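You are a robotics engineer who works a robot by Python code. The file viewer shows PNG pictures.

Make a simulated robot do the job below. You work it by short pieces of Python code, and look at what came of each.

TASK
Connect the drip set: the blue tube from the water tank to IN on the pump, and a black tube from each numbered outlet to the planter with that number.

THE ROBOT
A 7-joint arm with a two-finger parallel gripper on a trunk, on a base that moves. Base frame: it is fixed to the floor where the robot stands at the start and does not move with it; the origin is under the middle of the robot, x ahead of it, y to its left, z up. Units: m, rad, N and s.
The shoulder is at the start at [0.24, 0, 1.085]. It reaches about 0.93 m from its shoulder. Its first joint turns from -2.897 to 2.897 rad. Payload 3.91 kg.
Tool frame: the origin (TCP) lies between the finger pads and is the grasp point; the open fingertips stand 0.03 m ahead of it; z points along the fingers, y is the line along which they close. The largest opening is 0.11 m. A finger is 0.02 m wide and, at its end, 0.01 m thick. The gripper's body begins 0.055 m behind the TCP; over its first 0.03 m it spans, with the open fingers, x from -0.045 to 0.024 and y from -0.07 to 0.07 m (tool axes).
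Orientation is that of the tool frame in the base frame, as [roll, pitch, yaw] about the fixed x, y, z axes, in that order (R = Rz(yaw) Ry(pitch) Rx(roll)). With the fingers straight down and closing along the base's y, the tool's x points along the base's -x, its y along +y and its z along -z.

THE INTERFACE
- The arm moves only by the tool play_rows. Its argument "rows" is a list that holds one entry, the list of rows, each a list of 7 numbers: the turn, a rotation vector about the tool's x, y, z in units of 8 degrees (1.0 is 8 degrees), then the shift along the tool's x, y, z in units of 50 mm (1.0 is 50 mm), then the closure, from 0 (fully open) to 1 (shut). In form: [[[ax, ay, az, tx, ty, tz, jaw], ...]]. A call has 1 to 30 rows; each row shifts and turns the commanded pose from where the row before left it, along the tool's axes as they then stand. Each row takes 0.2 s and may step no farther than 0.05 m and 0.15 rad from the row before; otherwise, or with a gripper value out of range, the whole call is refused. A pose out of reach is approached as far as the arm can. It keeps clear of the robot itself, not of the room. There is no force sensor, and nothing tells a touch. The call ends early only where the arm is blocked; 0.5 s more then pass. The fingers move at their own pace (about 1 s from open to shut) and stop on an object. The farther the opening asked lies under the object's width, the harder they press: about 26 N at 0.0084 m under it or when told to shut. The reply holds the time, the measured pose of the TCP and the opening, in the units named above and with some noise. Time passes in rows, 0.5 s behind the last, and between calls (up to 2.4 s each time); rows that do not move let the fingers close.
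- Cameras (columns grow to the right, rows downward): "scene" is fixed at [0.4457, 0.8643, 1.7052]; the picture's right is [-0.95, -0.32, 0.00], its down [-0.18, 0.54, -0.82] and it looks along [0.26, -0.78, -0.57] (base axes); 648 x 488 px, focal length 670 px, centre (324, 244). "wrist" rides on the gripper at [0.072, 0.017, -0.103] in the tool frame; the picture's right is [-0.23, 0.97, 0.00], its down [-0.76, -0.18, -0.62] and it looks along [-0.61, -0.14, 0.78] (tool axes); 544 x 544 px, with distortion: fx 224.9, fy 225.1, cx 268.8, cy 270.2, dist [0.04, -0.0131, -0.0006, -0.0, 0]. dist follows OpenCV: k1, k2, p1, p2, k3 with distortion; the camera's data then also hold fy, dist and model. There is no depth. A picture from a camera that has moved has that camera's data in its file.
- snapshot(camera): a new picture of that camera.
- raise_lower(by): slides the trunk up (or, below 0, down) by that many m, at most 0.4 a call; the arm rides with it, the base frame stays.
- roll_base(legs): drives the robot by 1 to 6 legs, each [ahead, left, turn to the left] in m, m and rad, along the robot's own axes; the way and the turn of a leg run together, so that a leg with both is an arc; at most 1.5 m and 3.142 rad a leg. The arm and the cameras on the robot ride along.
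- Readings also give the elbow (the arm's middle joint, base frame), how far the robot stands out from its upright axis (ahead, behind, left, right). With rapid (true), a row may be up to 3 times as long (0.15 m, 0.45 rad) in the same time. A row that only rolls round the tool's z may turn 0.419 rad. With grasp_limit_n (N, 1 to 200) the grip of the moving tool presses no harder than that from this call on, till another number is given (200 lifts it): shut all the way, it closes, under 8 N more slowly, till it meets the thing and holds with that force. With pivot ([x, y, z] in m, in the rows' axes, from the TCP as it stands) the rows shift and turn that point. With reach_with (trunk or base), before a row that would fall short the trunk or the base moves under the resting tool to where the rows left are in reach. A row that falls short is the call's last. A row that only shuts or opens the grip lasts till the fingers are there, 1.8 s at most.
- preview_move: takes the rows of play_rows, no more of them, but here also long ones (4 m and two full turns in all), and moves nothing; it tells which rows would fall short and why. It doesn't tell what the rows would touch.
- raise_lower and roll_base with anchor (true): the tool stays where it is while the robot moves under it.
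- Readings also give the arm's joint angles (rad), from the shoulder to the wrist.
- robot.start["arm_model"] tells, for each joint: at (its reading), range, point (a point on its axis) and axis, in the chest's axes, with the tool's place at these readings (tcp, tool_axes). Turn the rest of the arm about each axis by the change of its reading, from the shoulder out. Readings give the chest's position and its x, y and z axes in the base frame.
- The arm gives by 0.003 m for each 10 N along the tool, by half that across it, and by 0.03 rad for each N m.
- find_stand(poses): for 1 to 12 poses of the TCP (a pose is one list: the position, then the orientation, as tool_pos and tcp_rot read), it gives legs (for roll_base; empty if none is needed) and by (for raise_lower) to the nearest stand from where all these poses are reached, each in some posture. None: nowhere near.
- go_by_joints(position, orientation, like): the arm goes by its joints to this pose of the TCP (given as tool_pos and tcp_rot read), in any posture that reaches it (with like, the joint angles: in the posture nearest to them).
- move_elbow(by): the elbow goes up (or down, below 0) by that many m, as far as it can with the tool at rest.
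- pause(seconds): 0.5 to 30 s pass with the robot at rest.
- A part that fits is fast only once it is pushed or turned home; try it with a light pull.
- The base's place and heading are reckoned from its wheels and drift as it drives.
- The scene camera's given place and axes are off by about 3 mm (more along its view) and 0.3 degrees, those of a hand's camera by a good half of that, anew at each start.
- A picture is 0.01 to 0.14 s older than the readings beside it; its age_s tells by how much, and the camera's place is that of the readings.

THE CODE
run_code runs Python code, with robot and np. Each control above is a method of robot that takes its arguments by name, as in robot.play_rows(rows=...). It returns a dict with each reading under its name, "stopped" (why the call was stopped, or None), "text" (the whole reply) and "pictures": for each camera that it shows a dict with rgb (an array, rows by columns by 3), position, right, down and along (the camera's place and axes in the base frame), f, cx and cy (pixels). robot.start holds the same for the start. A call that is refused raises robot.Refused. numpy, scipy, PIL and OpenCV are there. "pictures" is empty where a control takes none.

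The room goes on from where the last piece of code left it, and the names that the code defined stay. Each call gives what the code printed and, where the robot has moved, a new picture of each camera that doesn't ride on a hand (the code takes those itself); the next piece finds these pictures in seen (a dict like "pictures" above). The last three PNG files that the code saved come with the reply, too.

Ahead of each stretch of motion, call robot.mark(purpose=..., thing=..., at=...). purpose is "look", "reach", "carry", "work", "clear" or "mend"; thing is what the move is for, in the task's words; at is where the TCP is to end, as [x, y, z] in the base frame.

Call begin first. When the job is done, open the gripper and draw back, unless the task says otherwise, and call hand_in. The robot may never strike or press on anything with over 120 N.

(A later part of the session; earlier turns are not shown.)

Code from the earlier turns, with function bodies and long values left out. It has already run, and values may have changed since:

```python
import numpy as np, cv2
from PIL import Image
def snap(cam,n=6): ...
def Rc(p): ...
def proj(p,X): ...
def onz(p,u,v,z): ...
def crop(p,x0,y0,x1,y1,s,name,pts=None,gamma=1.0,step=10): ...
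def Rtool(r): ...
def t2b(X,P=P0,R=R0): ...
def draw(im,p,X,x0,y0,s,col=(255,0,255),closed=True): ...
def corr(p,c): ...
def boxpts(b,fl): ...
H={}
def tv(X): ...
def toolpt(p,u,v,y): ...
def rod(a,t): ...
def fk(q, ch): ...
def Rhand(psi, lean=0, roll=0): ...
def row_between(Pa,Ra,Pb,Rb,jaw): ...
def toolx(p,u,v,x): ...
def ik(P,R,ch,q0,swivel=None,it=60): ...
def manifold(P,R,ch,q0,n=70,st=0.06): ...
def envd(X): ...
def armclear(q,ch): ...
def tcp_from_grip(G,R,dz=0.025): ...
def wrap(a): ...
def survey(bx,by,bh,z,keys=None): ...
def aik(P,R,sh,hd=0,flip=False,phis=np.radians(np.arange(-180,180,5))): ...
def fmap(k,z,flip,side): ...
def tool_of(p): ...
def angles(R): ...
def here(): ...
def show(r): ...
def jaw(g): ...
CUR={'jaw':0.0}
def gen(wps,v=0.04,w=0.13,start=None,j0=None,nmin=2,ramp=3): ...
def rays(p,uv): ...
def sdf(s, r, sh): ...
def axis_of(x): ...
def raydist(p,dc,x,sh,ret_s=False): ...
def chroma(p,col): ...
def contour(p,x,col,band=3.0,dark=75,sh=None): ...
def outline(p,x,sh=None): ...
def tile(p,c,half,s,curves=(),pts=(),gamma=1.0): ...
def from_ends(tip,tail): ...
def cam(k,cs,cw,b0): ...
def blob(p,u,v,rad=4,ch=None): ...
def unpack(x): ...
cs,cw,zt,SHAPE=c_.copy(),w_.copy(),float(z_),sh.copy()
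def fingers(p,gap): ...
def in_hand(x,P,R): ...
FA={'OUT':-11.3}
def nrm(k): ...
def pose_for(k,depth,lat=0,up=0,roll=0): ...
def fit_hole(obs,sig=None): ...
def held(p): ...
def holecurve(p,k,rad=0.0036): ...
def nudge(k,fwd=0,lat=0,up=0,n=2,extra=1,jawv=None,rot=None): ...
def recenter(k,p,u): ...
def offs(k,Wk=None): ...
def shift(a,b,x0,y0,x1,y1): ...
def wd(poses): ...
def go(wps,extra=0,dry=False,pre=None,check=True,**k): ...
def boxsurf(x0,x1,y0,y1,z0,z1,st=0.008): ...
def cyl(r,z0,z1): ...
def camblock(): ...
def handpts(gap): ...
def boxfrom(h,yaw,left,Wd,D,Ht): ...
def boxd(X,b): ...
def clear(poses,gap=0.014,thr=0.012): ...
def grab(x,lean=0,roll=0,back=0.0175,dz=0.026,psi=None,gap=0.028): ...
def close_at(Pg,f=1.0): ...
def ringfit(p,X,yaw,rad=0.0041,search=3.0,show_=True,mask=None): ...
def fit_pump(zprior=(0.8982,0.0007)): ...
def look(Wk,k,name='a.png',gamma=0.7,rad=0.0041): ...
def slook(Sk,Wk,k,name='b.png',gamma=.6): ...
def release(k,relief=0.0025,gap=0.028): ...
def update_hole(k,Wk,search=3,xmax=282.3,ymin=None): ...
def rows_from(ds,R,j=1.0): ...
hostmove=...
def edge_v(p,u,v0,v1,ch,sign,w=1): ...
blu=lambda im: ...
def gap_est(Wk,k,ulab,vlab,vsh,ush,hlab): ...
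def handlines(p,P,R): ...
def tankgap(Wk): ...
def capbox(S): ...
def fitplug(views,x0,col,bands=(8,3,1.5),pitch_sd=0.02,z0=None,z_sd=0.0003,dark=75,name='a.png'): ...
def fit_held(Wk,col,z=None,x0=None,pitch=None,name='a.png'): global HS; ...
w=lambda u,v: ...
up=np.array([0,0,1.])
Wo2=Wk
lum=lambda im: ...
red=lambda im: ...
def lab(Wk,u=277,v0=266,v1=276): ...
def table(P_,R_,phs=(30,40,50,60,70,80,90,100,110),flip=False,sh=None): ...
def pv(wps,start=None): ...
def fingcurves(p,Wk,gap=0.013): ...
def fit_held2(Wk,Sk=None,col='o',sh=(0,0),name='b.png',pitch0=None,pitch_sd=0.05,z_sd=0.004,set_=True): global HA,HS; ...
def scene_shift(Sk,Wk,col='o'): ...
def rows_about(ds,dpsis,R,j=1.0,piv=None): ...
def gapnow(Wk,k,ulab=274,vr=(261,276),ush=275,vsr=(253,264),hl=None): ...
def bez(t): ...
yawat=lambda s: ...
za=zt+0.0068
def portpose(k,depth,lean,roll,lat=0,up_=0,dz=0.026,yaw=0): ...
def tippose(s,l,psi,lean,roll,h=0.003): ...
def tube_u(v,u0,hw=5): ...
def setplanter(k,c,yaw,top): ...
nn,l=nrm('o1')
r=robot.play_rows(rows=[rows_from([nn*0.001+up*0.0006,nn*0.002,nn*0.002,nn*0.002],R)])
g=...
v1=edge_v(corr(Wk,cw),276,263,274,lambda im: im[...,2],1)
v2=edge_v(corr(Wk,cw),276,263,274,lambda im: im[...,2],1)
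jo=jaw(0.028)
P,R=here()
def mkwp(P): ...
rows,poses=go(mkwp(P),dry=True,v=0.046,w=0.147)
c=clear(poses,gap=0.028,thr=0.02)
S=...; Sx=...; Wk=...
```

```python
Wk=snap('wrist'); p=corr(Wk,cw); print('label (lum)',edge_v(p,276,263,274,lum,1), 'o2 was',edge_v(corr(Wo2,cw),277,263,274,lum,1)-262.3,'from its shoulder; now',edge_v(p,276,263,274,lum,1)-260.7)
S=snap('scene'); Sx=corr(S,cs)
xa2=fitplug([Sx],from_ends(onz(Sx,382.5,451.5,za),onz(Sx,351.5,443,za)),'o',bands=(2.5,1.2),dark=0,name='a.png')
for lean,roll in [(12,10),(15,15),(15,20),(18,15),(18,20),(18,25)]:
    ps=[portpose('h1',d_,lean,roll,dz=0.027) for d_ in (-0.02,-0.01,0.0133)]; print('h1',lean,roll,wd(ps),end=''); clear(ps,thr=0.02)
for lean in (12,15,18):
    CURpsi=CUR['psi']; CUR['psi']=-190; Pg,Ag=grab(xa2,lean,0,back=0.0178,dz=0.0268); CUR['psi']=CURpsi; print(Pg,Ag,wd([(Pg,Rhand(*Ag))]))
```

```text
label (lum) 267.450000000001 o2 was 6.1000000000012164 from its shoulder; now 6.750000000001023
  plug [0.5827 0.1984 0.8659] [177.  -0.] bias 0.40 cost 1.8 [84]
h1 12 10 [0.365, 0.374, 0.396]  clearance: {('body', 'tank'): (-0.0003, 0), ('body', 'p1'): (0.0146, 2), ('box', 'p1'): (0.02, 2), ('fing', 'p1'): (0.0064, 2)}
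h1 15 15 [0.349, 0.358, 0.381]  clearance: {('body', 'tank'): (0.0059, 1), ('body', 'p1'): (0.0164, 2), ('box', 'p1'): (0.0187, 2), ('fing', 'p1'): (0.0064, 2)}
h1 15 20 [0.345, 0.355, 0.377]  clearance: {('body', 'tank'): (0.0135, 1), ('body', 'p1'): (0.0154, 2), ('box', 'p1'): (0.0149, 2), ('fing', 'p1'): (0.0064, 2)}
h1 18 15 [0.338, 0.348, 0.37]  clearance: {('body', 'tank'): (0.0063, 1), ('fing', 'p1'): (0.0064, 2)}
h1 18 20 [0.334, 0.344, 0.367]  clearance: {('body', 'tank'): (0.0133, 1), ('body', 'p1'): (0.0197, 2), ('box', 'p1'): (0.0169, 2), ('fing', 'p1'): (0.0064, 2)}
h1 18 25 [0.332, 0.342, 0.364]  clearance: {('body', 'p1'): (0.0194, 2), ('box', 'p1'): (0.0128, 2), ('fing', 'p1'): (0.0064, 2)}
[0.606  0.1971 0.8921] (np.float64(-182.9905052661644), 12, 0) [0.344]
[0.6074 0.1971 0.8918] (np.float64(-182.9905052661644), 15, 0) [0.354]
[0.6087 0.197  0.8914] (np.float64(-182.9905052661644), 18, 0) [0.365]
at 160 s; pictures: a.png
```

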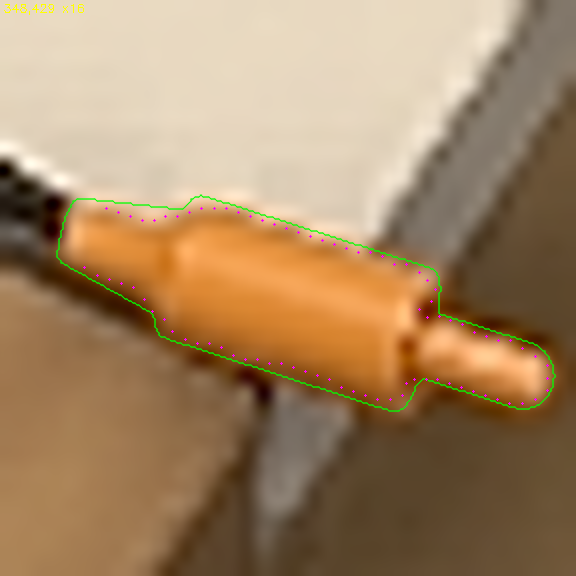

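```python
LEAN=15; CURpsi=CUR['psi']; CUR['psi']=-190; Pg,Ag=grab(xa2,LEAN,0,back=0.0178,dz=0.0268); CUR['psi']=CURpsi
P,R=here()
def mkwp(P): return [(P+[0,0,0.035],(-11.4,0,0),jo),([0.985,-0.075,1.04],(-20,0,0),jo),([0.93,-0.01,1.10],(-55,0,0),jo),([0.80,0.08,1.10],(-112,4,0),jo),([0.67,0.165,1.01],(-165,11,0),jo),(Pg+[0,0,0.03],Ag,jo)]
rows,poses=go(mkwp(P),dry=True,v=0.046,w=0.147); c=clear(poses,gap=0.028,thr=0.02)
if all(v[0]>0.012 or v[1]<3 for v in c.values()):
    robot.mark(purpose='clear',thing='black tube plug in outlet 1',at=[float(i) for i in P+[0,0,0.035]])
    release('o1')
    robot.mark(purpose='reach',thing='free plug of the black tube for planter 1',at=[float(i) for i in Pg])
    go(mkwp(here()[0]),v=0.046,w=0.147)
    S=snap('scene',3); Wk=snap('wrist',3); Sx=corr(S,cs); crop(Sx,240,308,420,488,5,'b.png',gamma=.8)
    Image.fromarray(Wk['rgb']).resize((1088,1088),Image.LANCZOS).save('c.png')
    xw=fitplug([corr(Wk,cw)],xa2,'o',dark=0)
```

```text
26 rows every row is in reach [0.661, 0.662, 0.658, 0.648, 0.636, 0.626, 0.615, 0.603, 0.588, 0.57, 0.553, 0.535, 0.517, 0.501, 0.486, 0.472, 0.459, 0.445, 0.431, 0.417, 0.402, 0.387, 0.37, 0.358, 0.352, 0.35]
  clearance: {('body', 'pump'): (0.0156, 0), ('box', 'pump'): (0.0197, 0), ('fing', 'pump'): (0.002, 0)}
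t 161.3 stop None | P [ 1.0055 -0.0956  0.9229] ang [-11.4    0.55  -0.13] read [1.0063, -0.093, 0.9234] gap 0.0277 
  q [0.646, 1.761, -2.012, 1.023, -1.173, 1.3, -2.662] elbow [0.6579, -0.1588, 1.2096] chest [0.2534, 0.0297, 1.1559]
t 166.9 stop None | P [0.6073 0.1976 0.9233] ang [177.17  15.29  -0.1 ] read [0.607, 0.198, 0.9228] gap 0.0277 
  q [0.632, 1.792, -1.778, 2.325, -1.267, 1.237, 1.63] elbow [0.6582, -0.1501, 1.2274] chest [0.2535, 0.0297, 1.1554]
  n 26 err mm [-0.0743  0.4781  1.5781] deg [0.1186 0.2891 0.1573]
  plug [0.581  0.1998 0.8659] [175.6   0.2] bias 0.05 cost 5.4 [141]
at 167 s; pictures: scene, b.png, c.png, a.png
```

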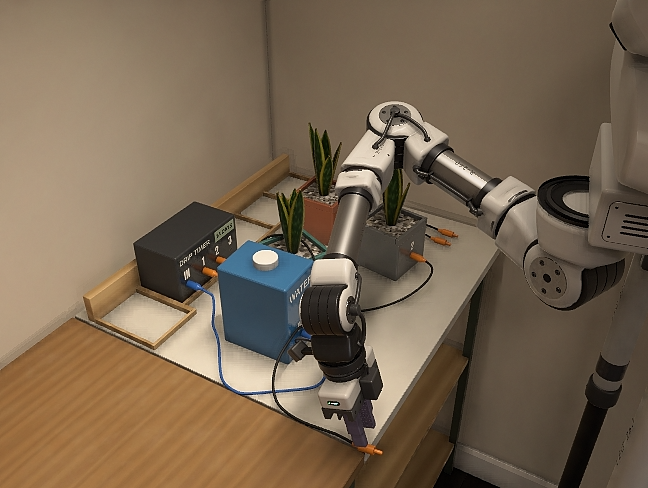

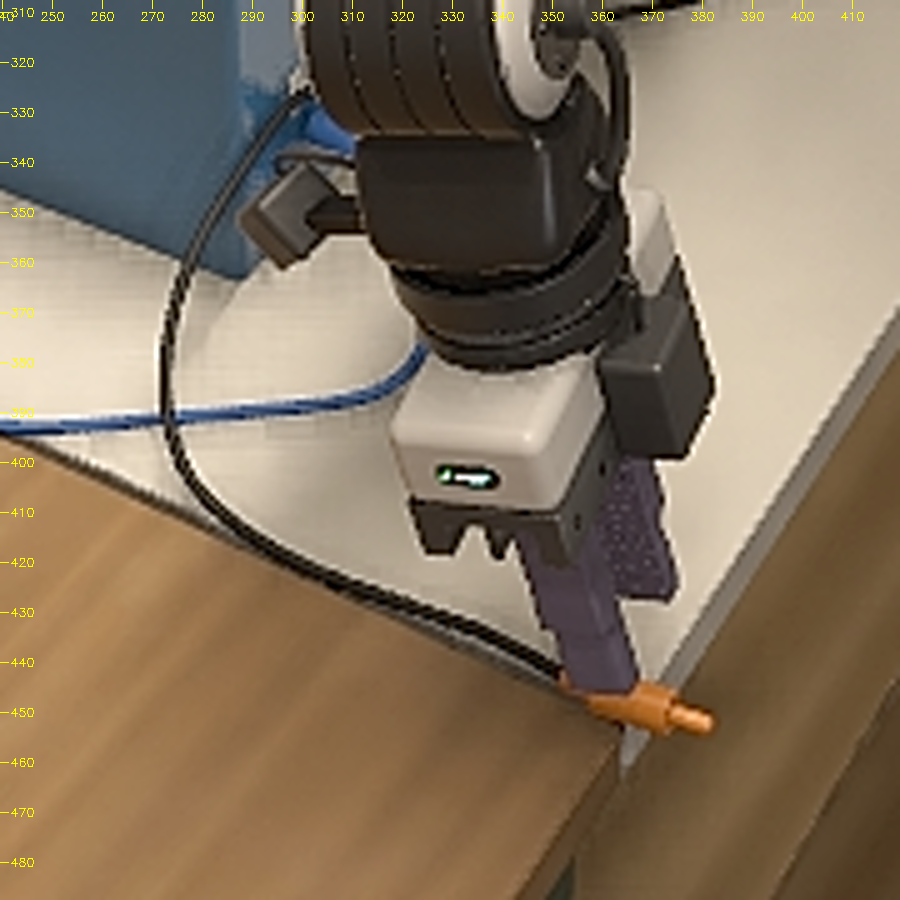

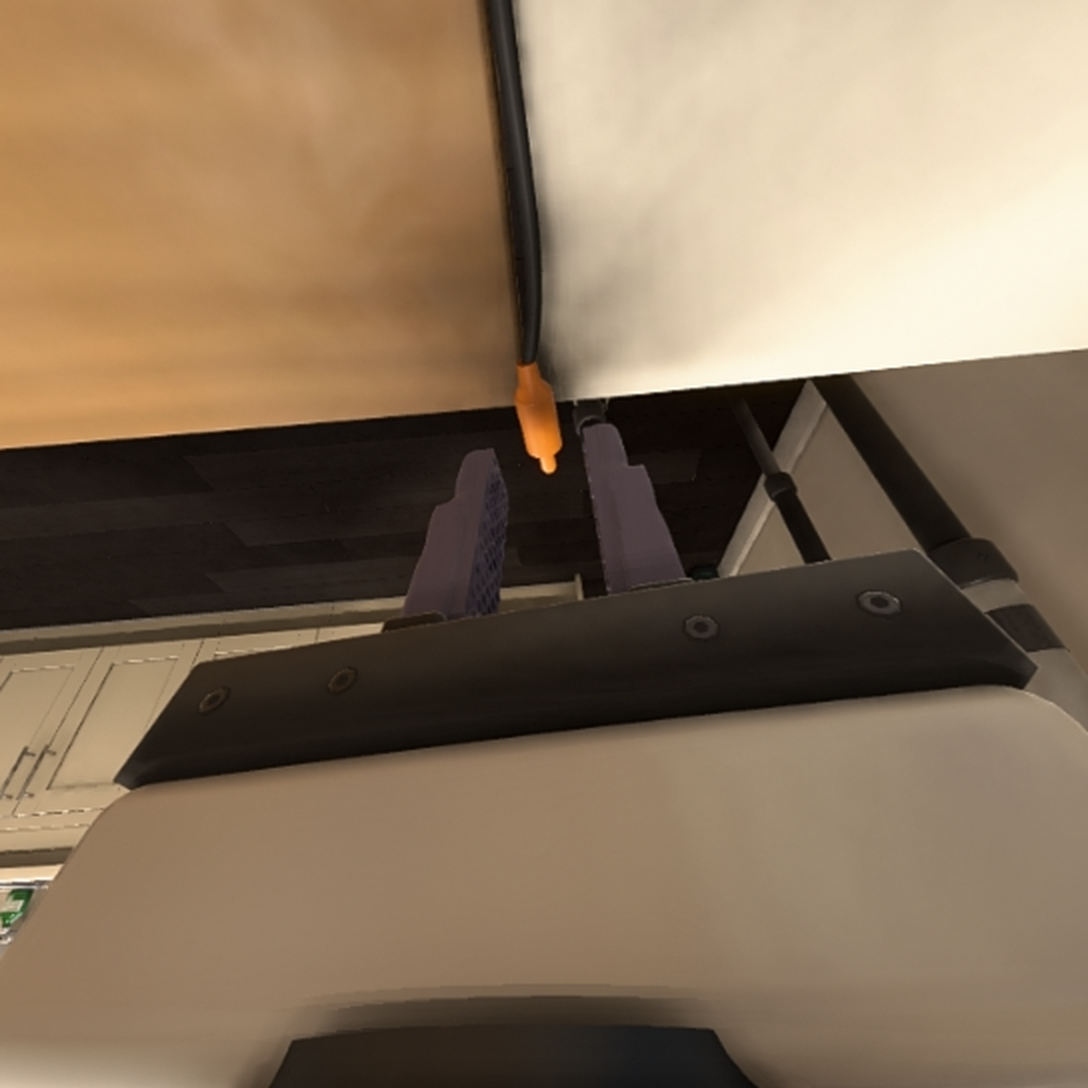

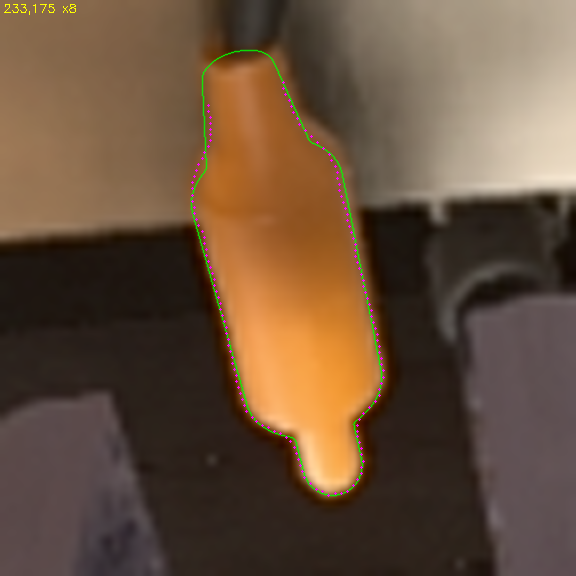

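```python
Pg,Ag=grab(xw,LEAN,0,back=0.0178,dz=0.0264)
go([(Pg,Ag,jo)],v=0.017)
Wk=snap('wrist',3); x2=fitplug([corr(Wk,cw)],xw,'o',dark=0,name='c.png')
Pg2,_=grab(x2,LEAN,0,back=0.0178,dz=0.0264); P,R=here(); print('correction',(Pg2-P)*1000)
if np.linalg.norm(Pg2-P)<0.006:
    close_at(Pg2,0.7)
    S=snap('scene'); Wk=snap('wrist'); P,R=tool_of(Wk); HS,HA=in_hand(x2,P,R); print(HS,HA)
    HA=R.T@np.array([np.cos(x2[3]),np.sin(x2[3]),0]); HA[1]=0; HA/=np.linalg.norm(HA); HS[1]=0.0005
    fit_held(Wk,'o',name=None); s2,pts=scene_shift(S,Wk)
    c=proj(s2,held(Wk)[:3]-axis_of(held(Wk))*0.01)[0]; p=corr(Wk,cw)
    Image.fromarray(np.hstack([tile(p,(272,240),40,8,[outline(p,held(Wk))],gamma=.7),tile(s2,c,26,12,[outline(s2,held(Wk))]+fingcurves(s2,Wk)[2:3],gamma=.7)[:624].repeat(1,0)[np.r_[0:624,[623]*16]]])).save('a.png')
```

```text
t 168.1 stop None | P [0.6066 0.1991 0.8915] ang [175.42  14.7    0.07] read [0.6065, 0.1997, 0.8917] gap 0.0282 
  q [0.606, 1.761, -1.866, 2.32, -1.358, 1.187, 1.677] elbow [0.6635, -0.1455, 1.2131] chest [0.2535, 0.0297, 1.1554]
  n 5 err mm [0.994  1.1556 0.1571] deg [-0.0975 -0.2925 -0.1342]
  plug [0.5806 0.2007 0.8659] [174.2   0.5] bias 0.11 cost 8.8 [142]
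correction [-1.5121 -0.8194 -0.2383]
t 169.0 stop None | P [0.6055 0.1993 0.8927] ang [175.44  14.77  -0.02] read [0.6058, 0.1975, 0.8926] gap 0.0125 
  q [0.607, 1.761, -1.866, 2.323, -1.36, 1.185, 1.681] elbow [0.6635, -0.1455, 1.2131] chest [0.2541, 0.0299, 1.1556]
  err [0.4203 1.0234 1.4779]
[-0.0173  0.0005  0.0323] [-0.9687 -0.0217  0.2472]
  HS [-0.0198  0.0002  0.033 ] bias 0.56 57
  scene shift [-2.1376 -2.5218 -0.0247] 21
at 169 s; pictures: scene, c.png, a.png
```

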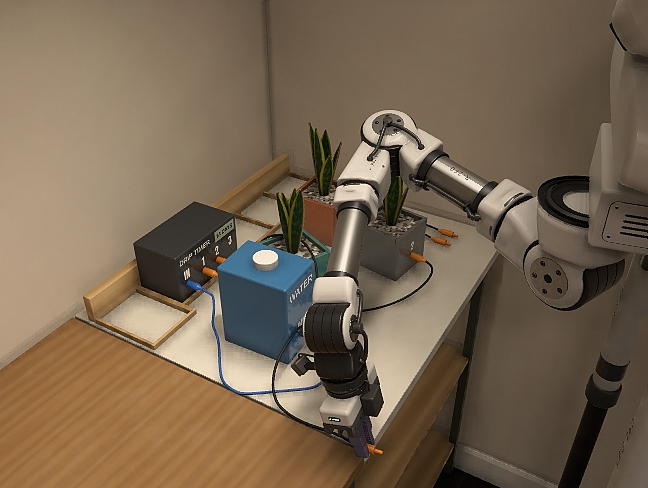

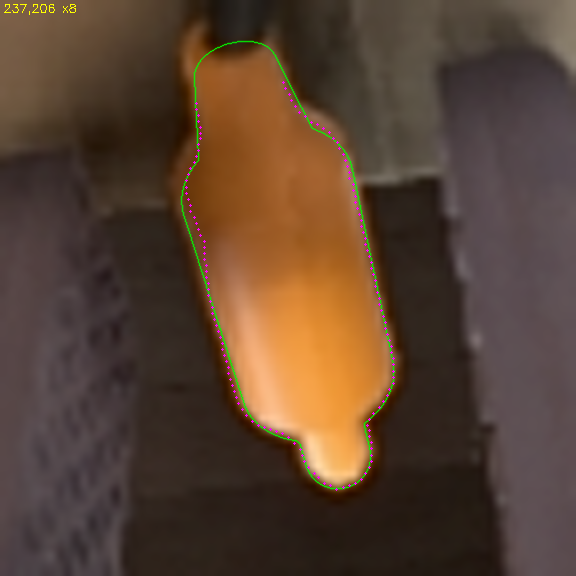

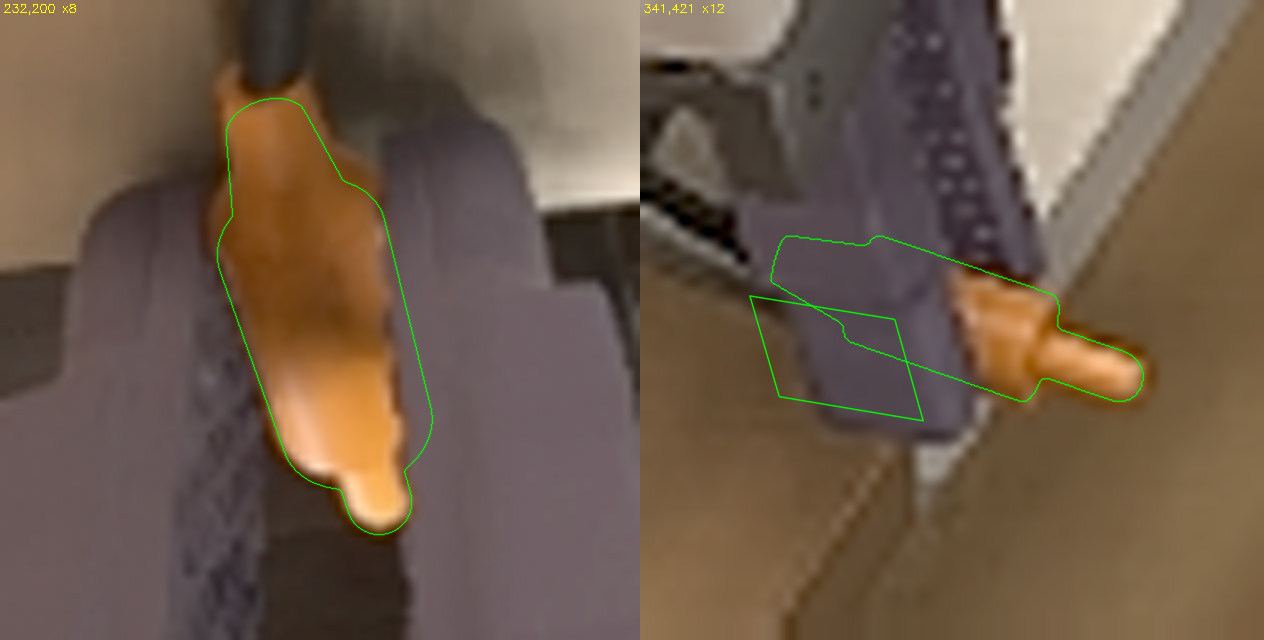

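```python
HS=np.array([-0.0165,0.0004,0.0295])
fit_held2(Wk,S,sh=(1.0,-0.4),pitch0=14.5,pitch_sd=0.03,name='a.png',z_sd=0.01)
fit_held2(Wk,None,pitch0=14.5,pitch_sd=0.03,name='b.png',z_sd=0.01,set_=False)
```

```text
HS [-0.018   0.0008  0.0302] lean 18.3 bias 0.36 sd [0.2  0.12 0.09] 1.0 cost 21.3 [54, 23]
  HS [-0.0228 -0.0006  0.0381] lean 13.6 bias 0.35 sd [0.24 0.13 0.11] 1.1 cost 9.5 [63]
at 169 s; pictures: a.png, b.png
```

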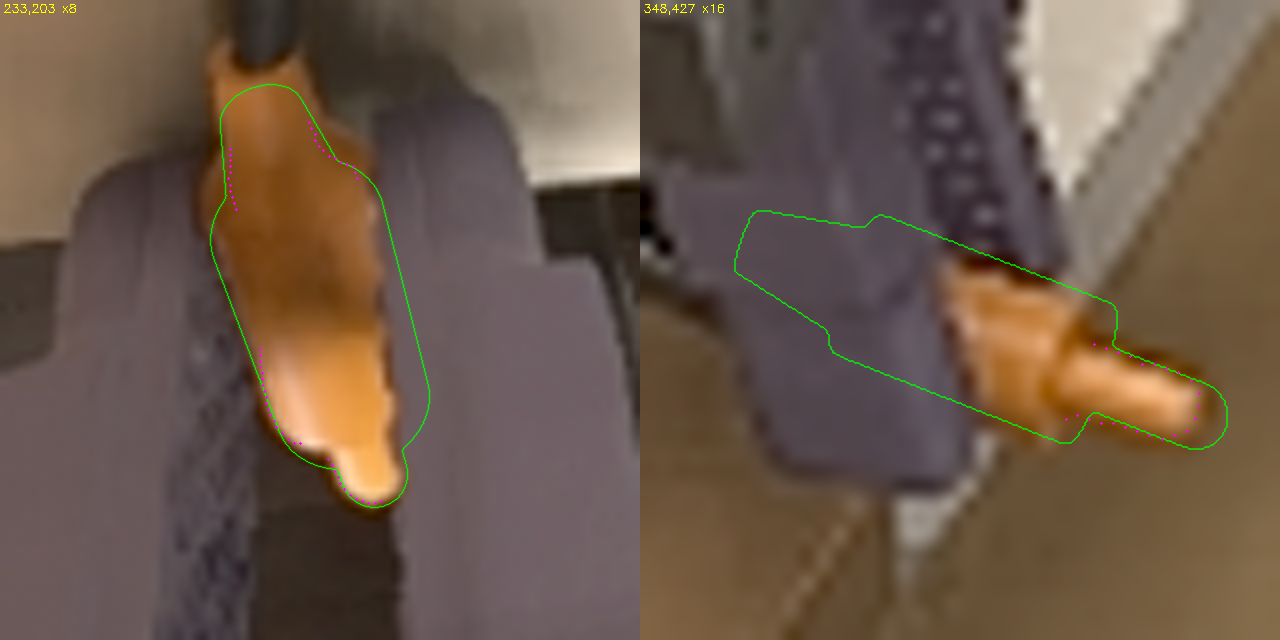

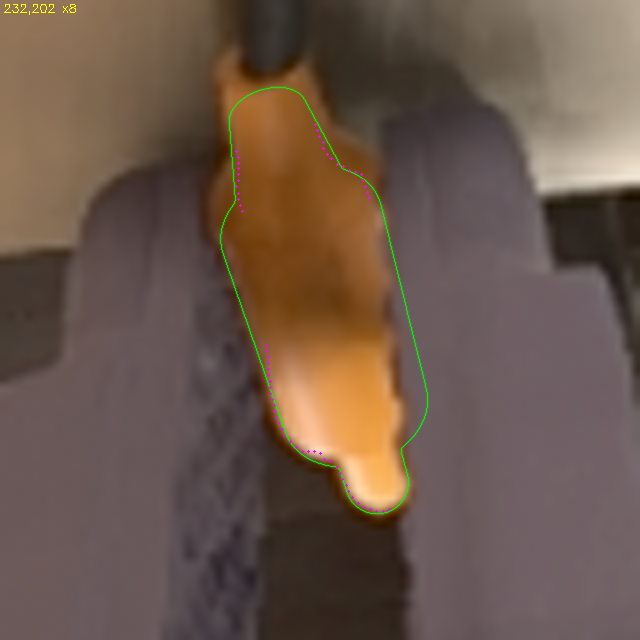

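```python
HS=np.array([-0.0165,0.0005,0.0305]); HA=np.array([-np.cos(np.radians(14.5)),0,np.sin(np.radians(14.5))])
Pe,Ae=pose_for('h1',-0.025,lat=0.002,up=0.002,roll=20); print(Pe,Ae)
P,R=here()
wp=[(P+[0.002,-0.003,0.028],(-181,15,0),1),([0.64,0.11,0.965],(-135,15,3),1),([0.675,0.0,0.975],(-80,15,10),1),([0.72,-0.066,0.95],(-45,14.5,18),1),(Pe,Ae,1)]
rows,poses=go(wp,dry=True,v=0.035,w=0.145); c=clear(poses,thr=0.025)
robot.mark(purpose='carry',thing='black tube to planter 1',at=[float(i) for i in Pe])
if all(v[0]>0.01 for v in c.values()):
    go(wp,v=0.035,w=0.145)
    S=snap('scene'); Wk=snap('wrist'); S_pre=S
    Image.fromarray(S['rgb'][130:450,150:490]).resize((1020,960),Image.LANCZOS).save('b.png')
    Image.fromarray(Wk['rgb']).resize((1088,1088),Image.LANCZOS).save('c.png'); look(Wk,'h1')
```

```text
[ 0.7474 -0.0804  0.923 ] [-36.5  14.5  20. ]
22 rows every row is in reach [0.351, 0.35, 0.352, 0.352, 0.351, 0.349, 0.345, 0.34, 0.333, 0.324, 0.314, 0.304, 0.294, 0.285, 0.279, 0.275, 0.276, 0.283, 0.298, 0.32, 0.337, 0.343]
  clearance: {('body', 'tank'): (0.013, 21), ('fing', 'tank'): (0.0197, 20)}
t 173.8 stop None | P [ 0.7452 -0.0823  0.9208] ang [-36.73  14.38  20.08] read [0.7461, -0.0806, 0.9213] gap 0.0125 
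  q [1.552, 1.726, -1.784, 2.349, -1.855, 0.946, -1.562] elbow [0.3955, -0.326, 1.201] chest [0.2548, 0.0295, 1.1537]
  n 22 err mm [-2.1706 -1.9012 -2.2032] deg [ 0.1336  0.0453 -0.1876]
tip depth,lat,up mm [-25.63  -0.91  -0.26] yaw,pitch [-0.19 -0.12]
at 174 s; pictures: scene, b.png, c.png, a.png
```

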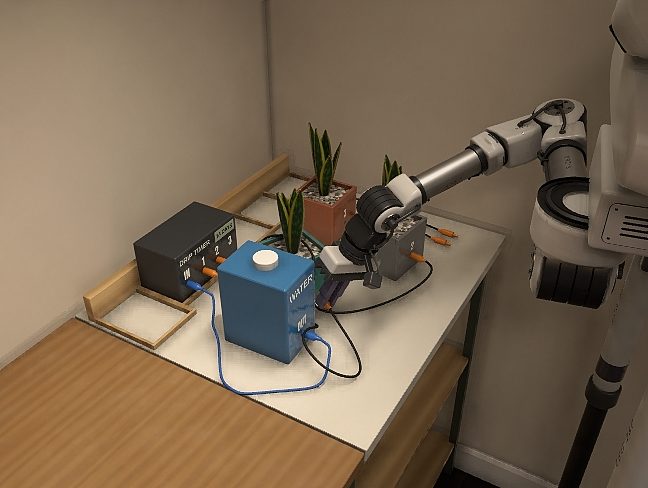

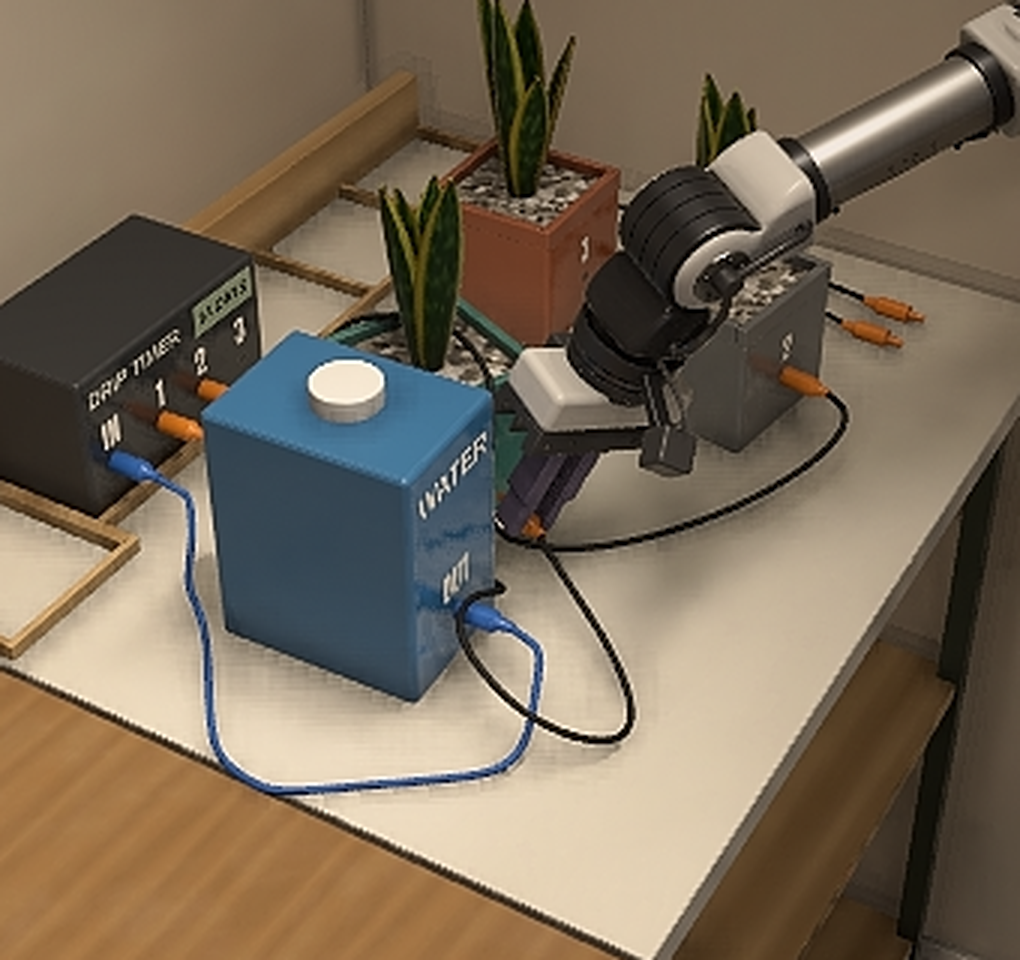

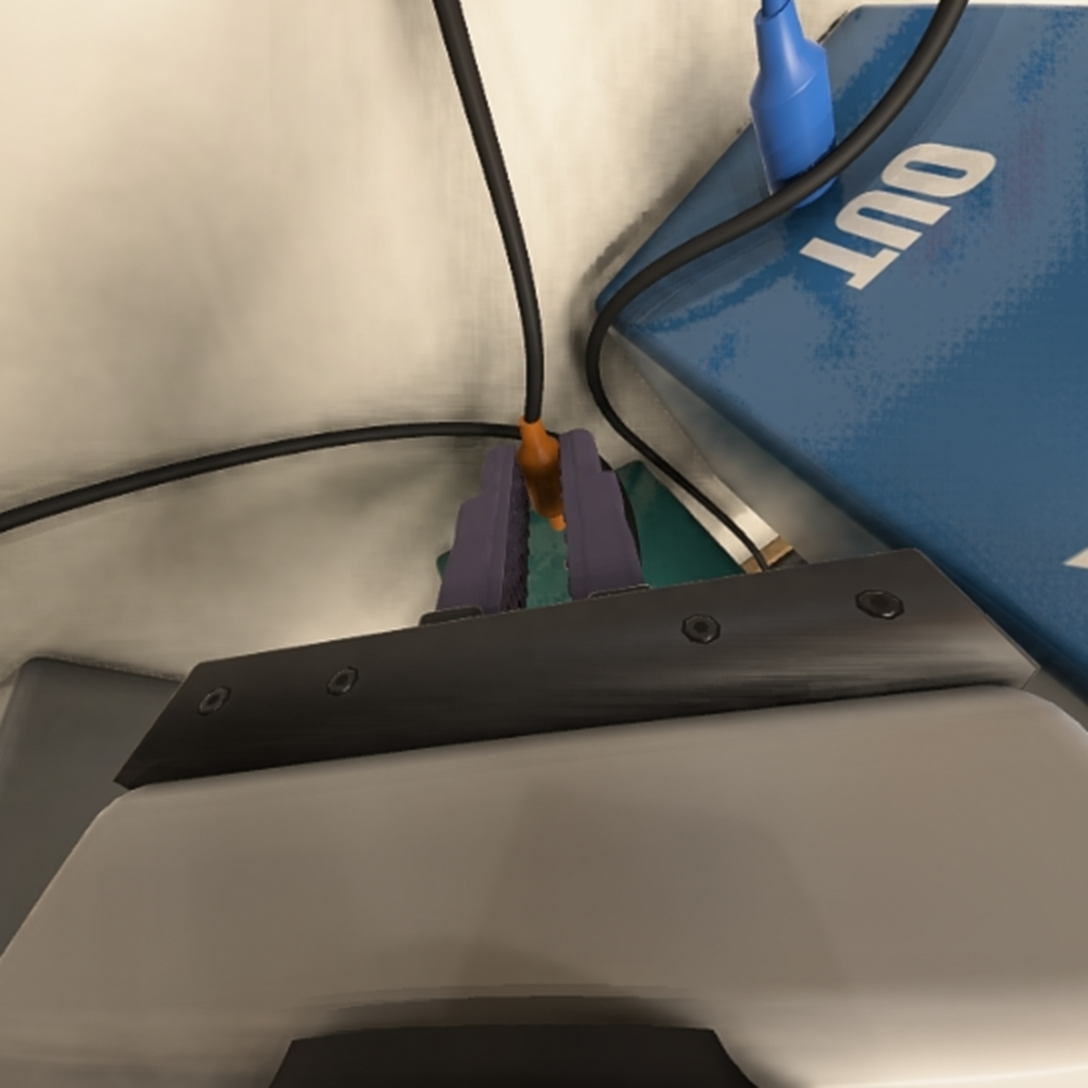

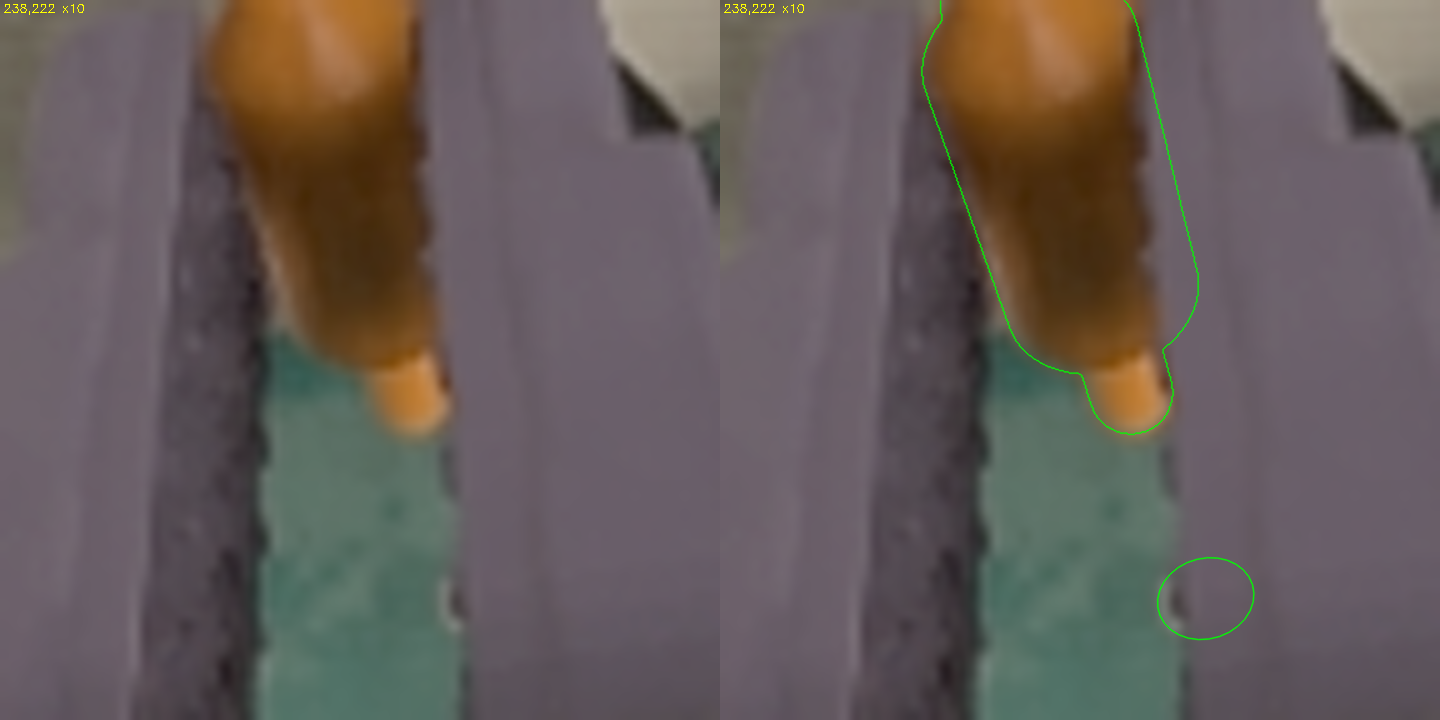

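```python
p=corr(Wk,cw); Sx=corr(S,cs)
Image.fromarray(np.hstack([crop(p,200,195,350,305,6,None,gamma=.6),crop(Sx,280,225,370,335,6,None,gamma=.65)])).save('a.png')
nn,l=nrm('h1')
def rel(X): d=X-H['h1']; return np.round([d@nn*1e3,d@l*1e3,d[2]*1e3],0)
for uv in [(318,280),(317,265),(313,248),(306,233),(280,219),(250,215)]:
    print(uv,[list(rel(onz(p,*uv,z))) for z in (0.865,0.88,0.90,0.92,0.94)])
```

```text
(318, 280) [[np.float64(76.0), np.float64(45.0), np.float64(-32.0)], [np.float64(51.0), np.float64(38.0), np.float64(-17.0)], [np.float64(17.0), np.float64(28.0), np.float64(3.0)], [np.float64(-17.0), np.float64(18.0), np.float64(23.0)], [np.float64(-51.0), np.float64(8.0), np.float64(43.0)]]
(317, 265) [[np.float64(46.0), np.float64(45.0), np.float64(-32.0)], [np.float64(24.0), np.float64(38.0), np.float64(-17.0)], [np.float64(-5.0), np.float64(28.0), np.float64(3.0)], [np.float64(-35.0), np.float64(18.0), np.float64(23.0)], [np.float64(-64.0), np.float64(9.0), np.float64(43.0)]]
(313, 248) [[np.float64(16.0), np.float64(43.0), np.float64(-32.0)], [np.float64(-3.0), np.float64(36.0), np.float64(-17.0)], [np.float64(-28.0), np.float64(26.0), np.float64(3.0)], [np.float64(-53.0), np.float64(17.0), np.float64(23.0)], [np.float64(-78.0), np.float64(7.0), np.float64(43.0)]]
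(306, 233) [[np.float64(-8.0), np.float64(37.0), np.float64(-32.0)], [np.float64(-24.0), np.float64(31.0), np.float64(-17.0)], [np.float64(-46.0), np.float64(22.0), np.float64(3.0)], [np.float64(-67.0), np.float64(14.0), np.float64(23.0)], [np.float64(-89.0), np.float64(5.0), np.float64(43.0)]]
(280, 219) [[np.float64(-36.0), np.float64(17.0), np.float64(-32.0)], [np.float64(-49.0), np.float64(12.0), np.float64(-17.0)], [np.float64(-67.0), np.float64(7.0), np.float64(3.0)], [np.float64(-84.0), np.float64(1.0), np.float64(23.0)], [np.float64(-102.0), np.float64(-5.0), np.float64(43.0)]]
(250, 215) [[np.float64(-52.0), np.float64(-5.0), np.float64(-32.0)], [np.float64(-64.0), np.float64(-7.0), np.float64(-17.0)], [np.float64(-79.0), np.float64(-9.0), np.float64(3.0)], [np.float64(-94.0), np.float64(-12.0), np.float64(23.0)], [np.float64(-109.0), np.float64(-14.0), np.float64(43.0)]]
at 174 s; pictures: a.png
```

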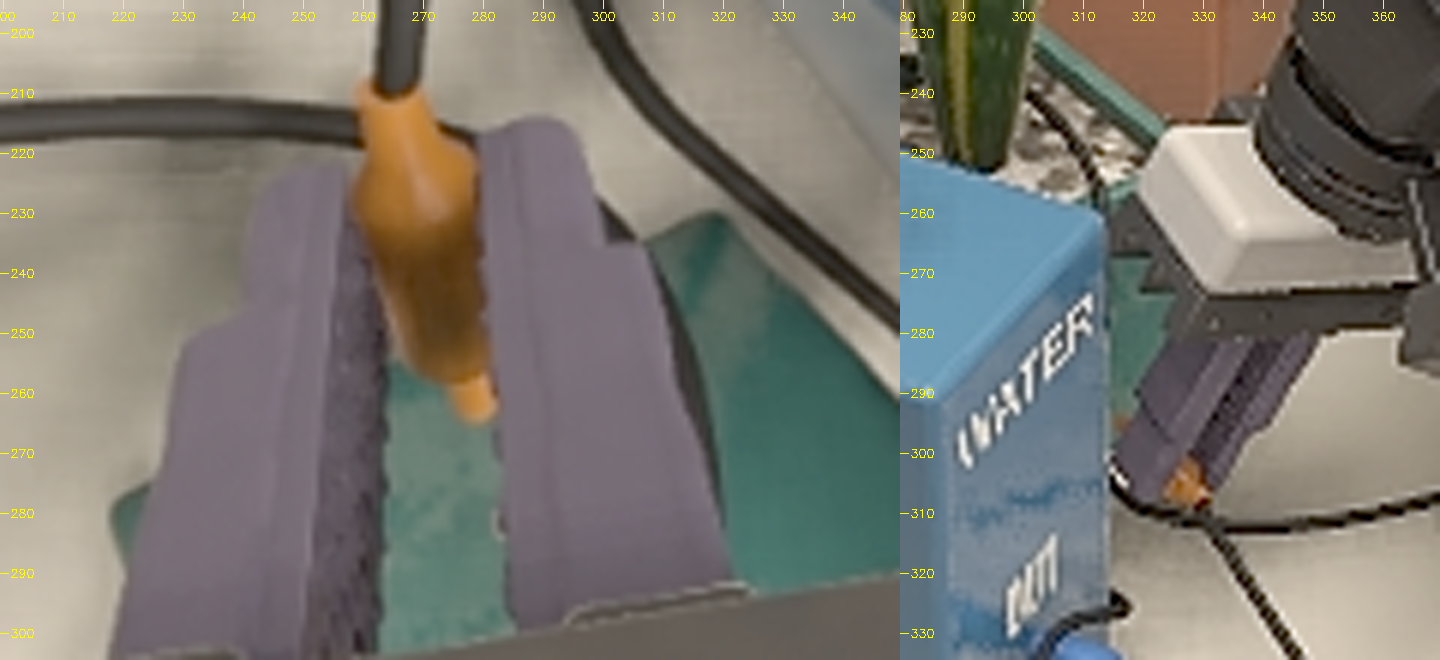

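```python
A_=onz(p,221,275.5,zt); B_=onz(p,314,231.5,zt); d_=B_-A_; print('face normal',np.degrees(np.arctan2(d_[1],d_[0]))-90,rel(A_),rel(B_))
o=offs('h1',Wk)
nudge('h1',-o[0]-0.010,0.0045-o[1],0.001-o[2],n=3,extra=1)
S=snap('scene'); Wk=snap('wrist'); look(Wk,'h1'); p=corr(Wk,cw); Sx=corr(S,cs)
Image.fromarray(np.hstack([crop(p,200,195,350,305,6,None,gamma=.6),crop(Sx,280,225,370,335,6,None,gamma=.65)])).save('b.png')
```

```text
face normal -37.1382015093623 [  0. -50. -38.] [  1.  48. -38.]
t 174.9 stop None | P [ 0.7608 -0.0871  0.9227] ang [-36.8   14.31  20.12] read [0.7636, -0.0869, 0.9231] gap 0.0125 
  q [1.524, 1.726, -1.775, 2.3, -1.826, 0.944, -1.59] elbow [0.403, -0.3221, 1.1995] chest [0.2549, 0.0296, 1.1537]
  asked [15.63  5.41  1.26] moved [15.32  5.4   1.91] rot [ 0.07  0.03 -0.05]
tip depth,lat,up mm [-10.33   4.48   1.61] yaw,pitch [-0.23 -0.18]
at 175 s; pictures: scene, a.png, b.png
```

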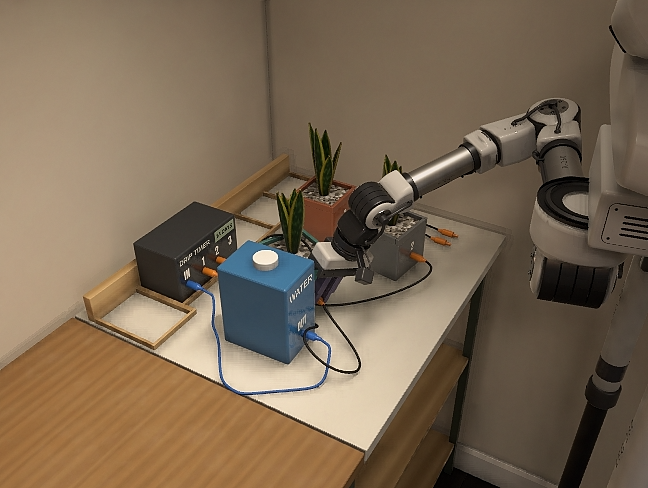

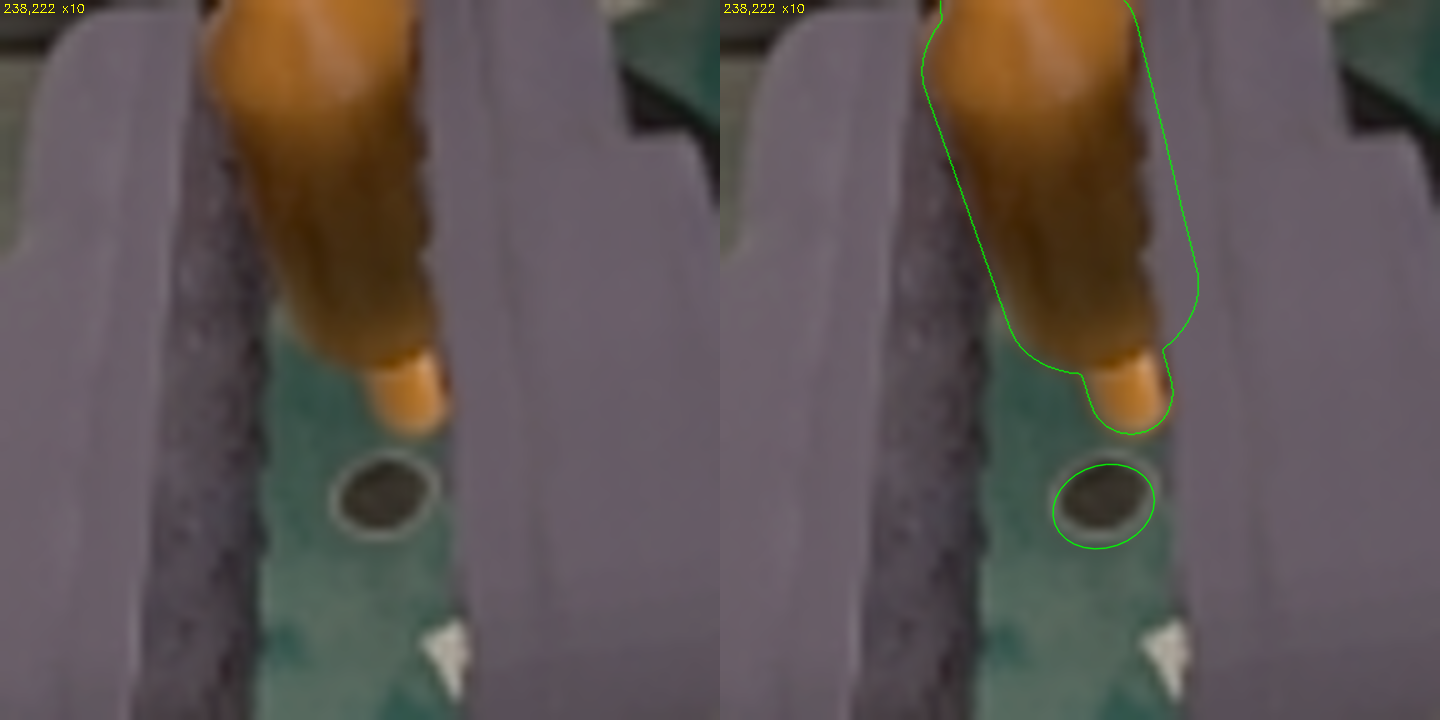

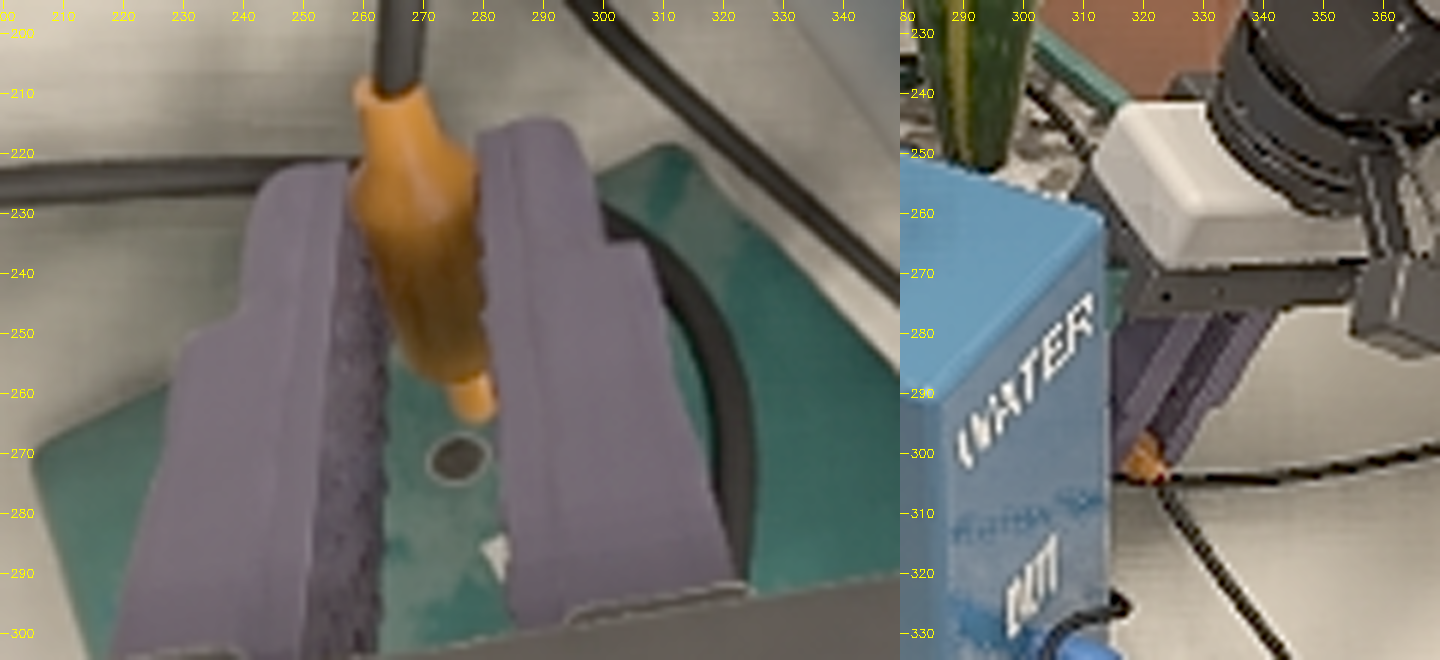

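```python
uw=blob(p,276.0,271.1,rad=5); u=ringfit(p,onz(p,*uw,0.8972),FA['h1'],search=1); print(uw,u)
E_=[(u_,edge_v(p,u_,v_-4,v_+4,lambda im: im[...,0],-1)) for u_,v_ in [(210,266),(216,263),(222,260),(302,222),(306,220)]]
for dz in (-0.002,0,0.002):
    pts=np.array([onz(p,*e_,zt+dz) for e_ in E_]); X=onz(p,*u,zt+0.0383+dz); dd=np.linalg.svd(pts[:,:2]-pts[:,:2].mean(0))[2][0]
    print(dz,'normal',np.degrees(np.arctan2(dd[1],dd[0]))%180-90,np.round((pts-X)@nn*1e3,1))
H['h1']=onz(p,*u,0.8972); o=offs('h1',Wk); print(o*1e3)
robot.mark(purpose='work',thing='black tube plug into planter 1',at=[float(i) for i in pose_for('h1',0.0133,roll=20)[0]])
nudge('h1',-o[0]-0.0025,-o[1],-o[2],n=2,extra=1)
Wk=snap('wrist'); look(Wk,'h1')
```

```text
ring [275.8363 271.0302] shift [ 0.1 -0. ] score 24.3
[275.7363 271.0302] [275.8363 271.0302]
-0.002 normal -36.054338341448364 [1.3 1.3 1.3 0.7 0.5]
0 normal -36.054338341448336 [2.  1.9 2.  1.4 1.2]
0.002 normal -36.05433834144834 [2.6 2.6 2.6 2.  1.8]
[-9.2144  4.1919  1.7082]
t 175.6 stop None | P [ 0.7655 -0.0947  0.9199] ang [-36.77  14.28  20.05] read [0.7643, -0.0944, 0.9217] gap 0.0125 
  q [1.531, 1.723, -1.782, 2.281, -1.815, 0.935, -1.62] elbow [0.4007, -0.3241, 1.2021] chest [0.2549, 0.0296, 1.1536]
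  asked [ 6.71 -4.19 -1.71] moved [ 8.33 -3.28 -2.76] rot [-0.04  0.07  0.05]
tip depth,lat,up mm [-0.91  0.91 -1.09] yaw,pitch [-0.19 -0.21]
at 176 s; pictures: scene, a.png
```

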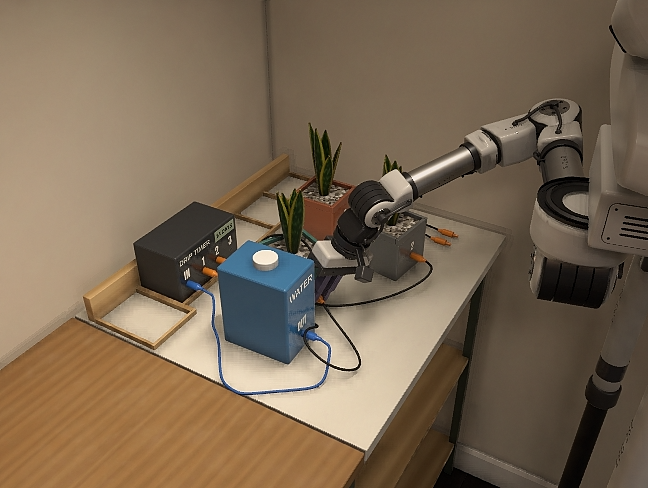

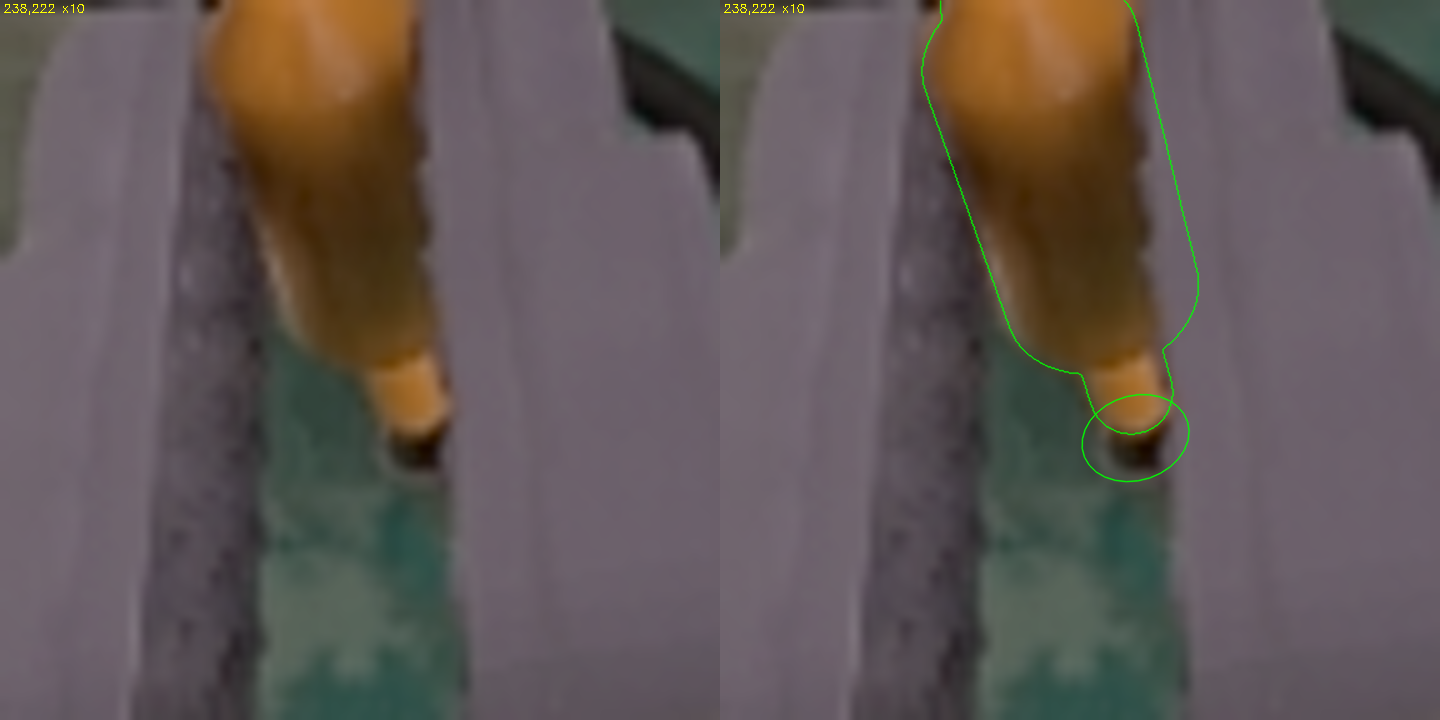

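```python
P,R=here(); FA['h1']=-36.4; nn,l=nrm('h1')
r=robot.play_rows(rows=[rows_from([nn*0.0006+up*0.001,nn*0.002,nn*0.0025,nn*0.0025,nn*0.002],R)]); show(r)
S=snap('scene'); Wk=snap('wrist'); look(Wk,'h1'); hostmove(S_pre,S,(276,190,304,240),1.03)
```

```text
t 177.0 stop None | P [ 0.7716 -0.0995  0.9229] ang [-36.74  14.19  19.91] read [0.7708, -0.0984, 0.922] gap 0.0125 
  q [1.524, 1.724, -1.778, 2.253, -1.792, 0.934, -1.648] elbow [0.4048, -0.3234, 1.1986] chest [0.2548, 0.0297, 1.1537]
tip depth,lat,up mm [6.83 0.66 1.77] yaw,pitch [-0.24 -0.29]
  host moved mm [ 0.1 -0.2  0. ] match 0.99
at 177 s; pictures: scene, a.png
```

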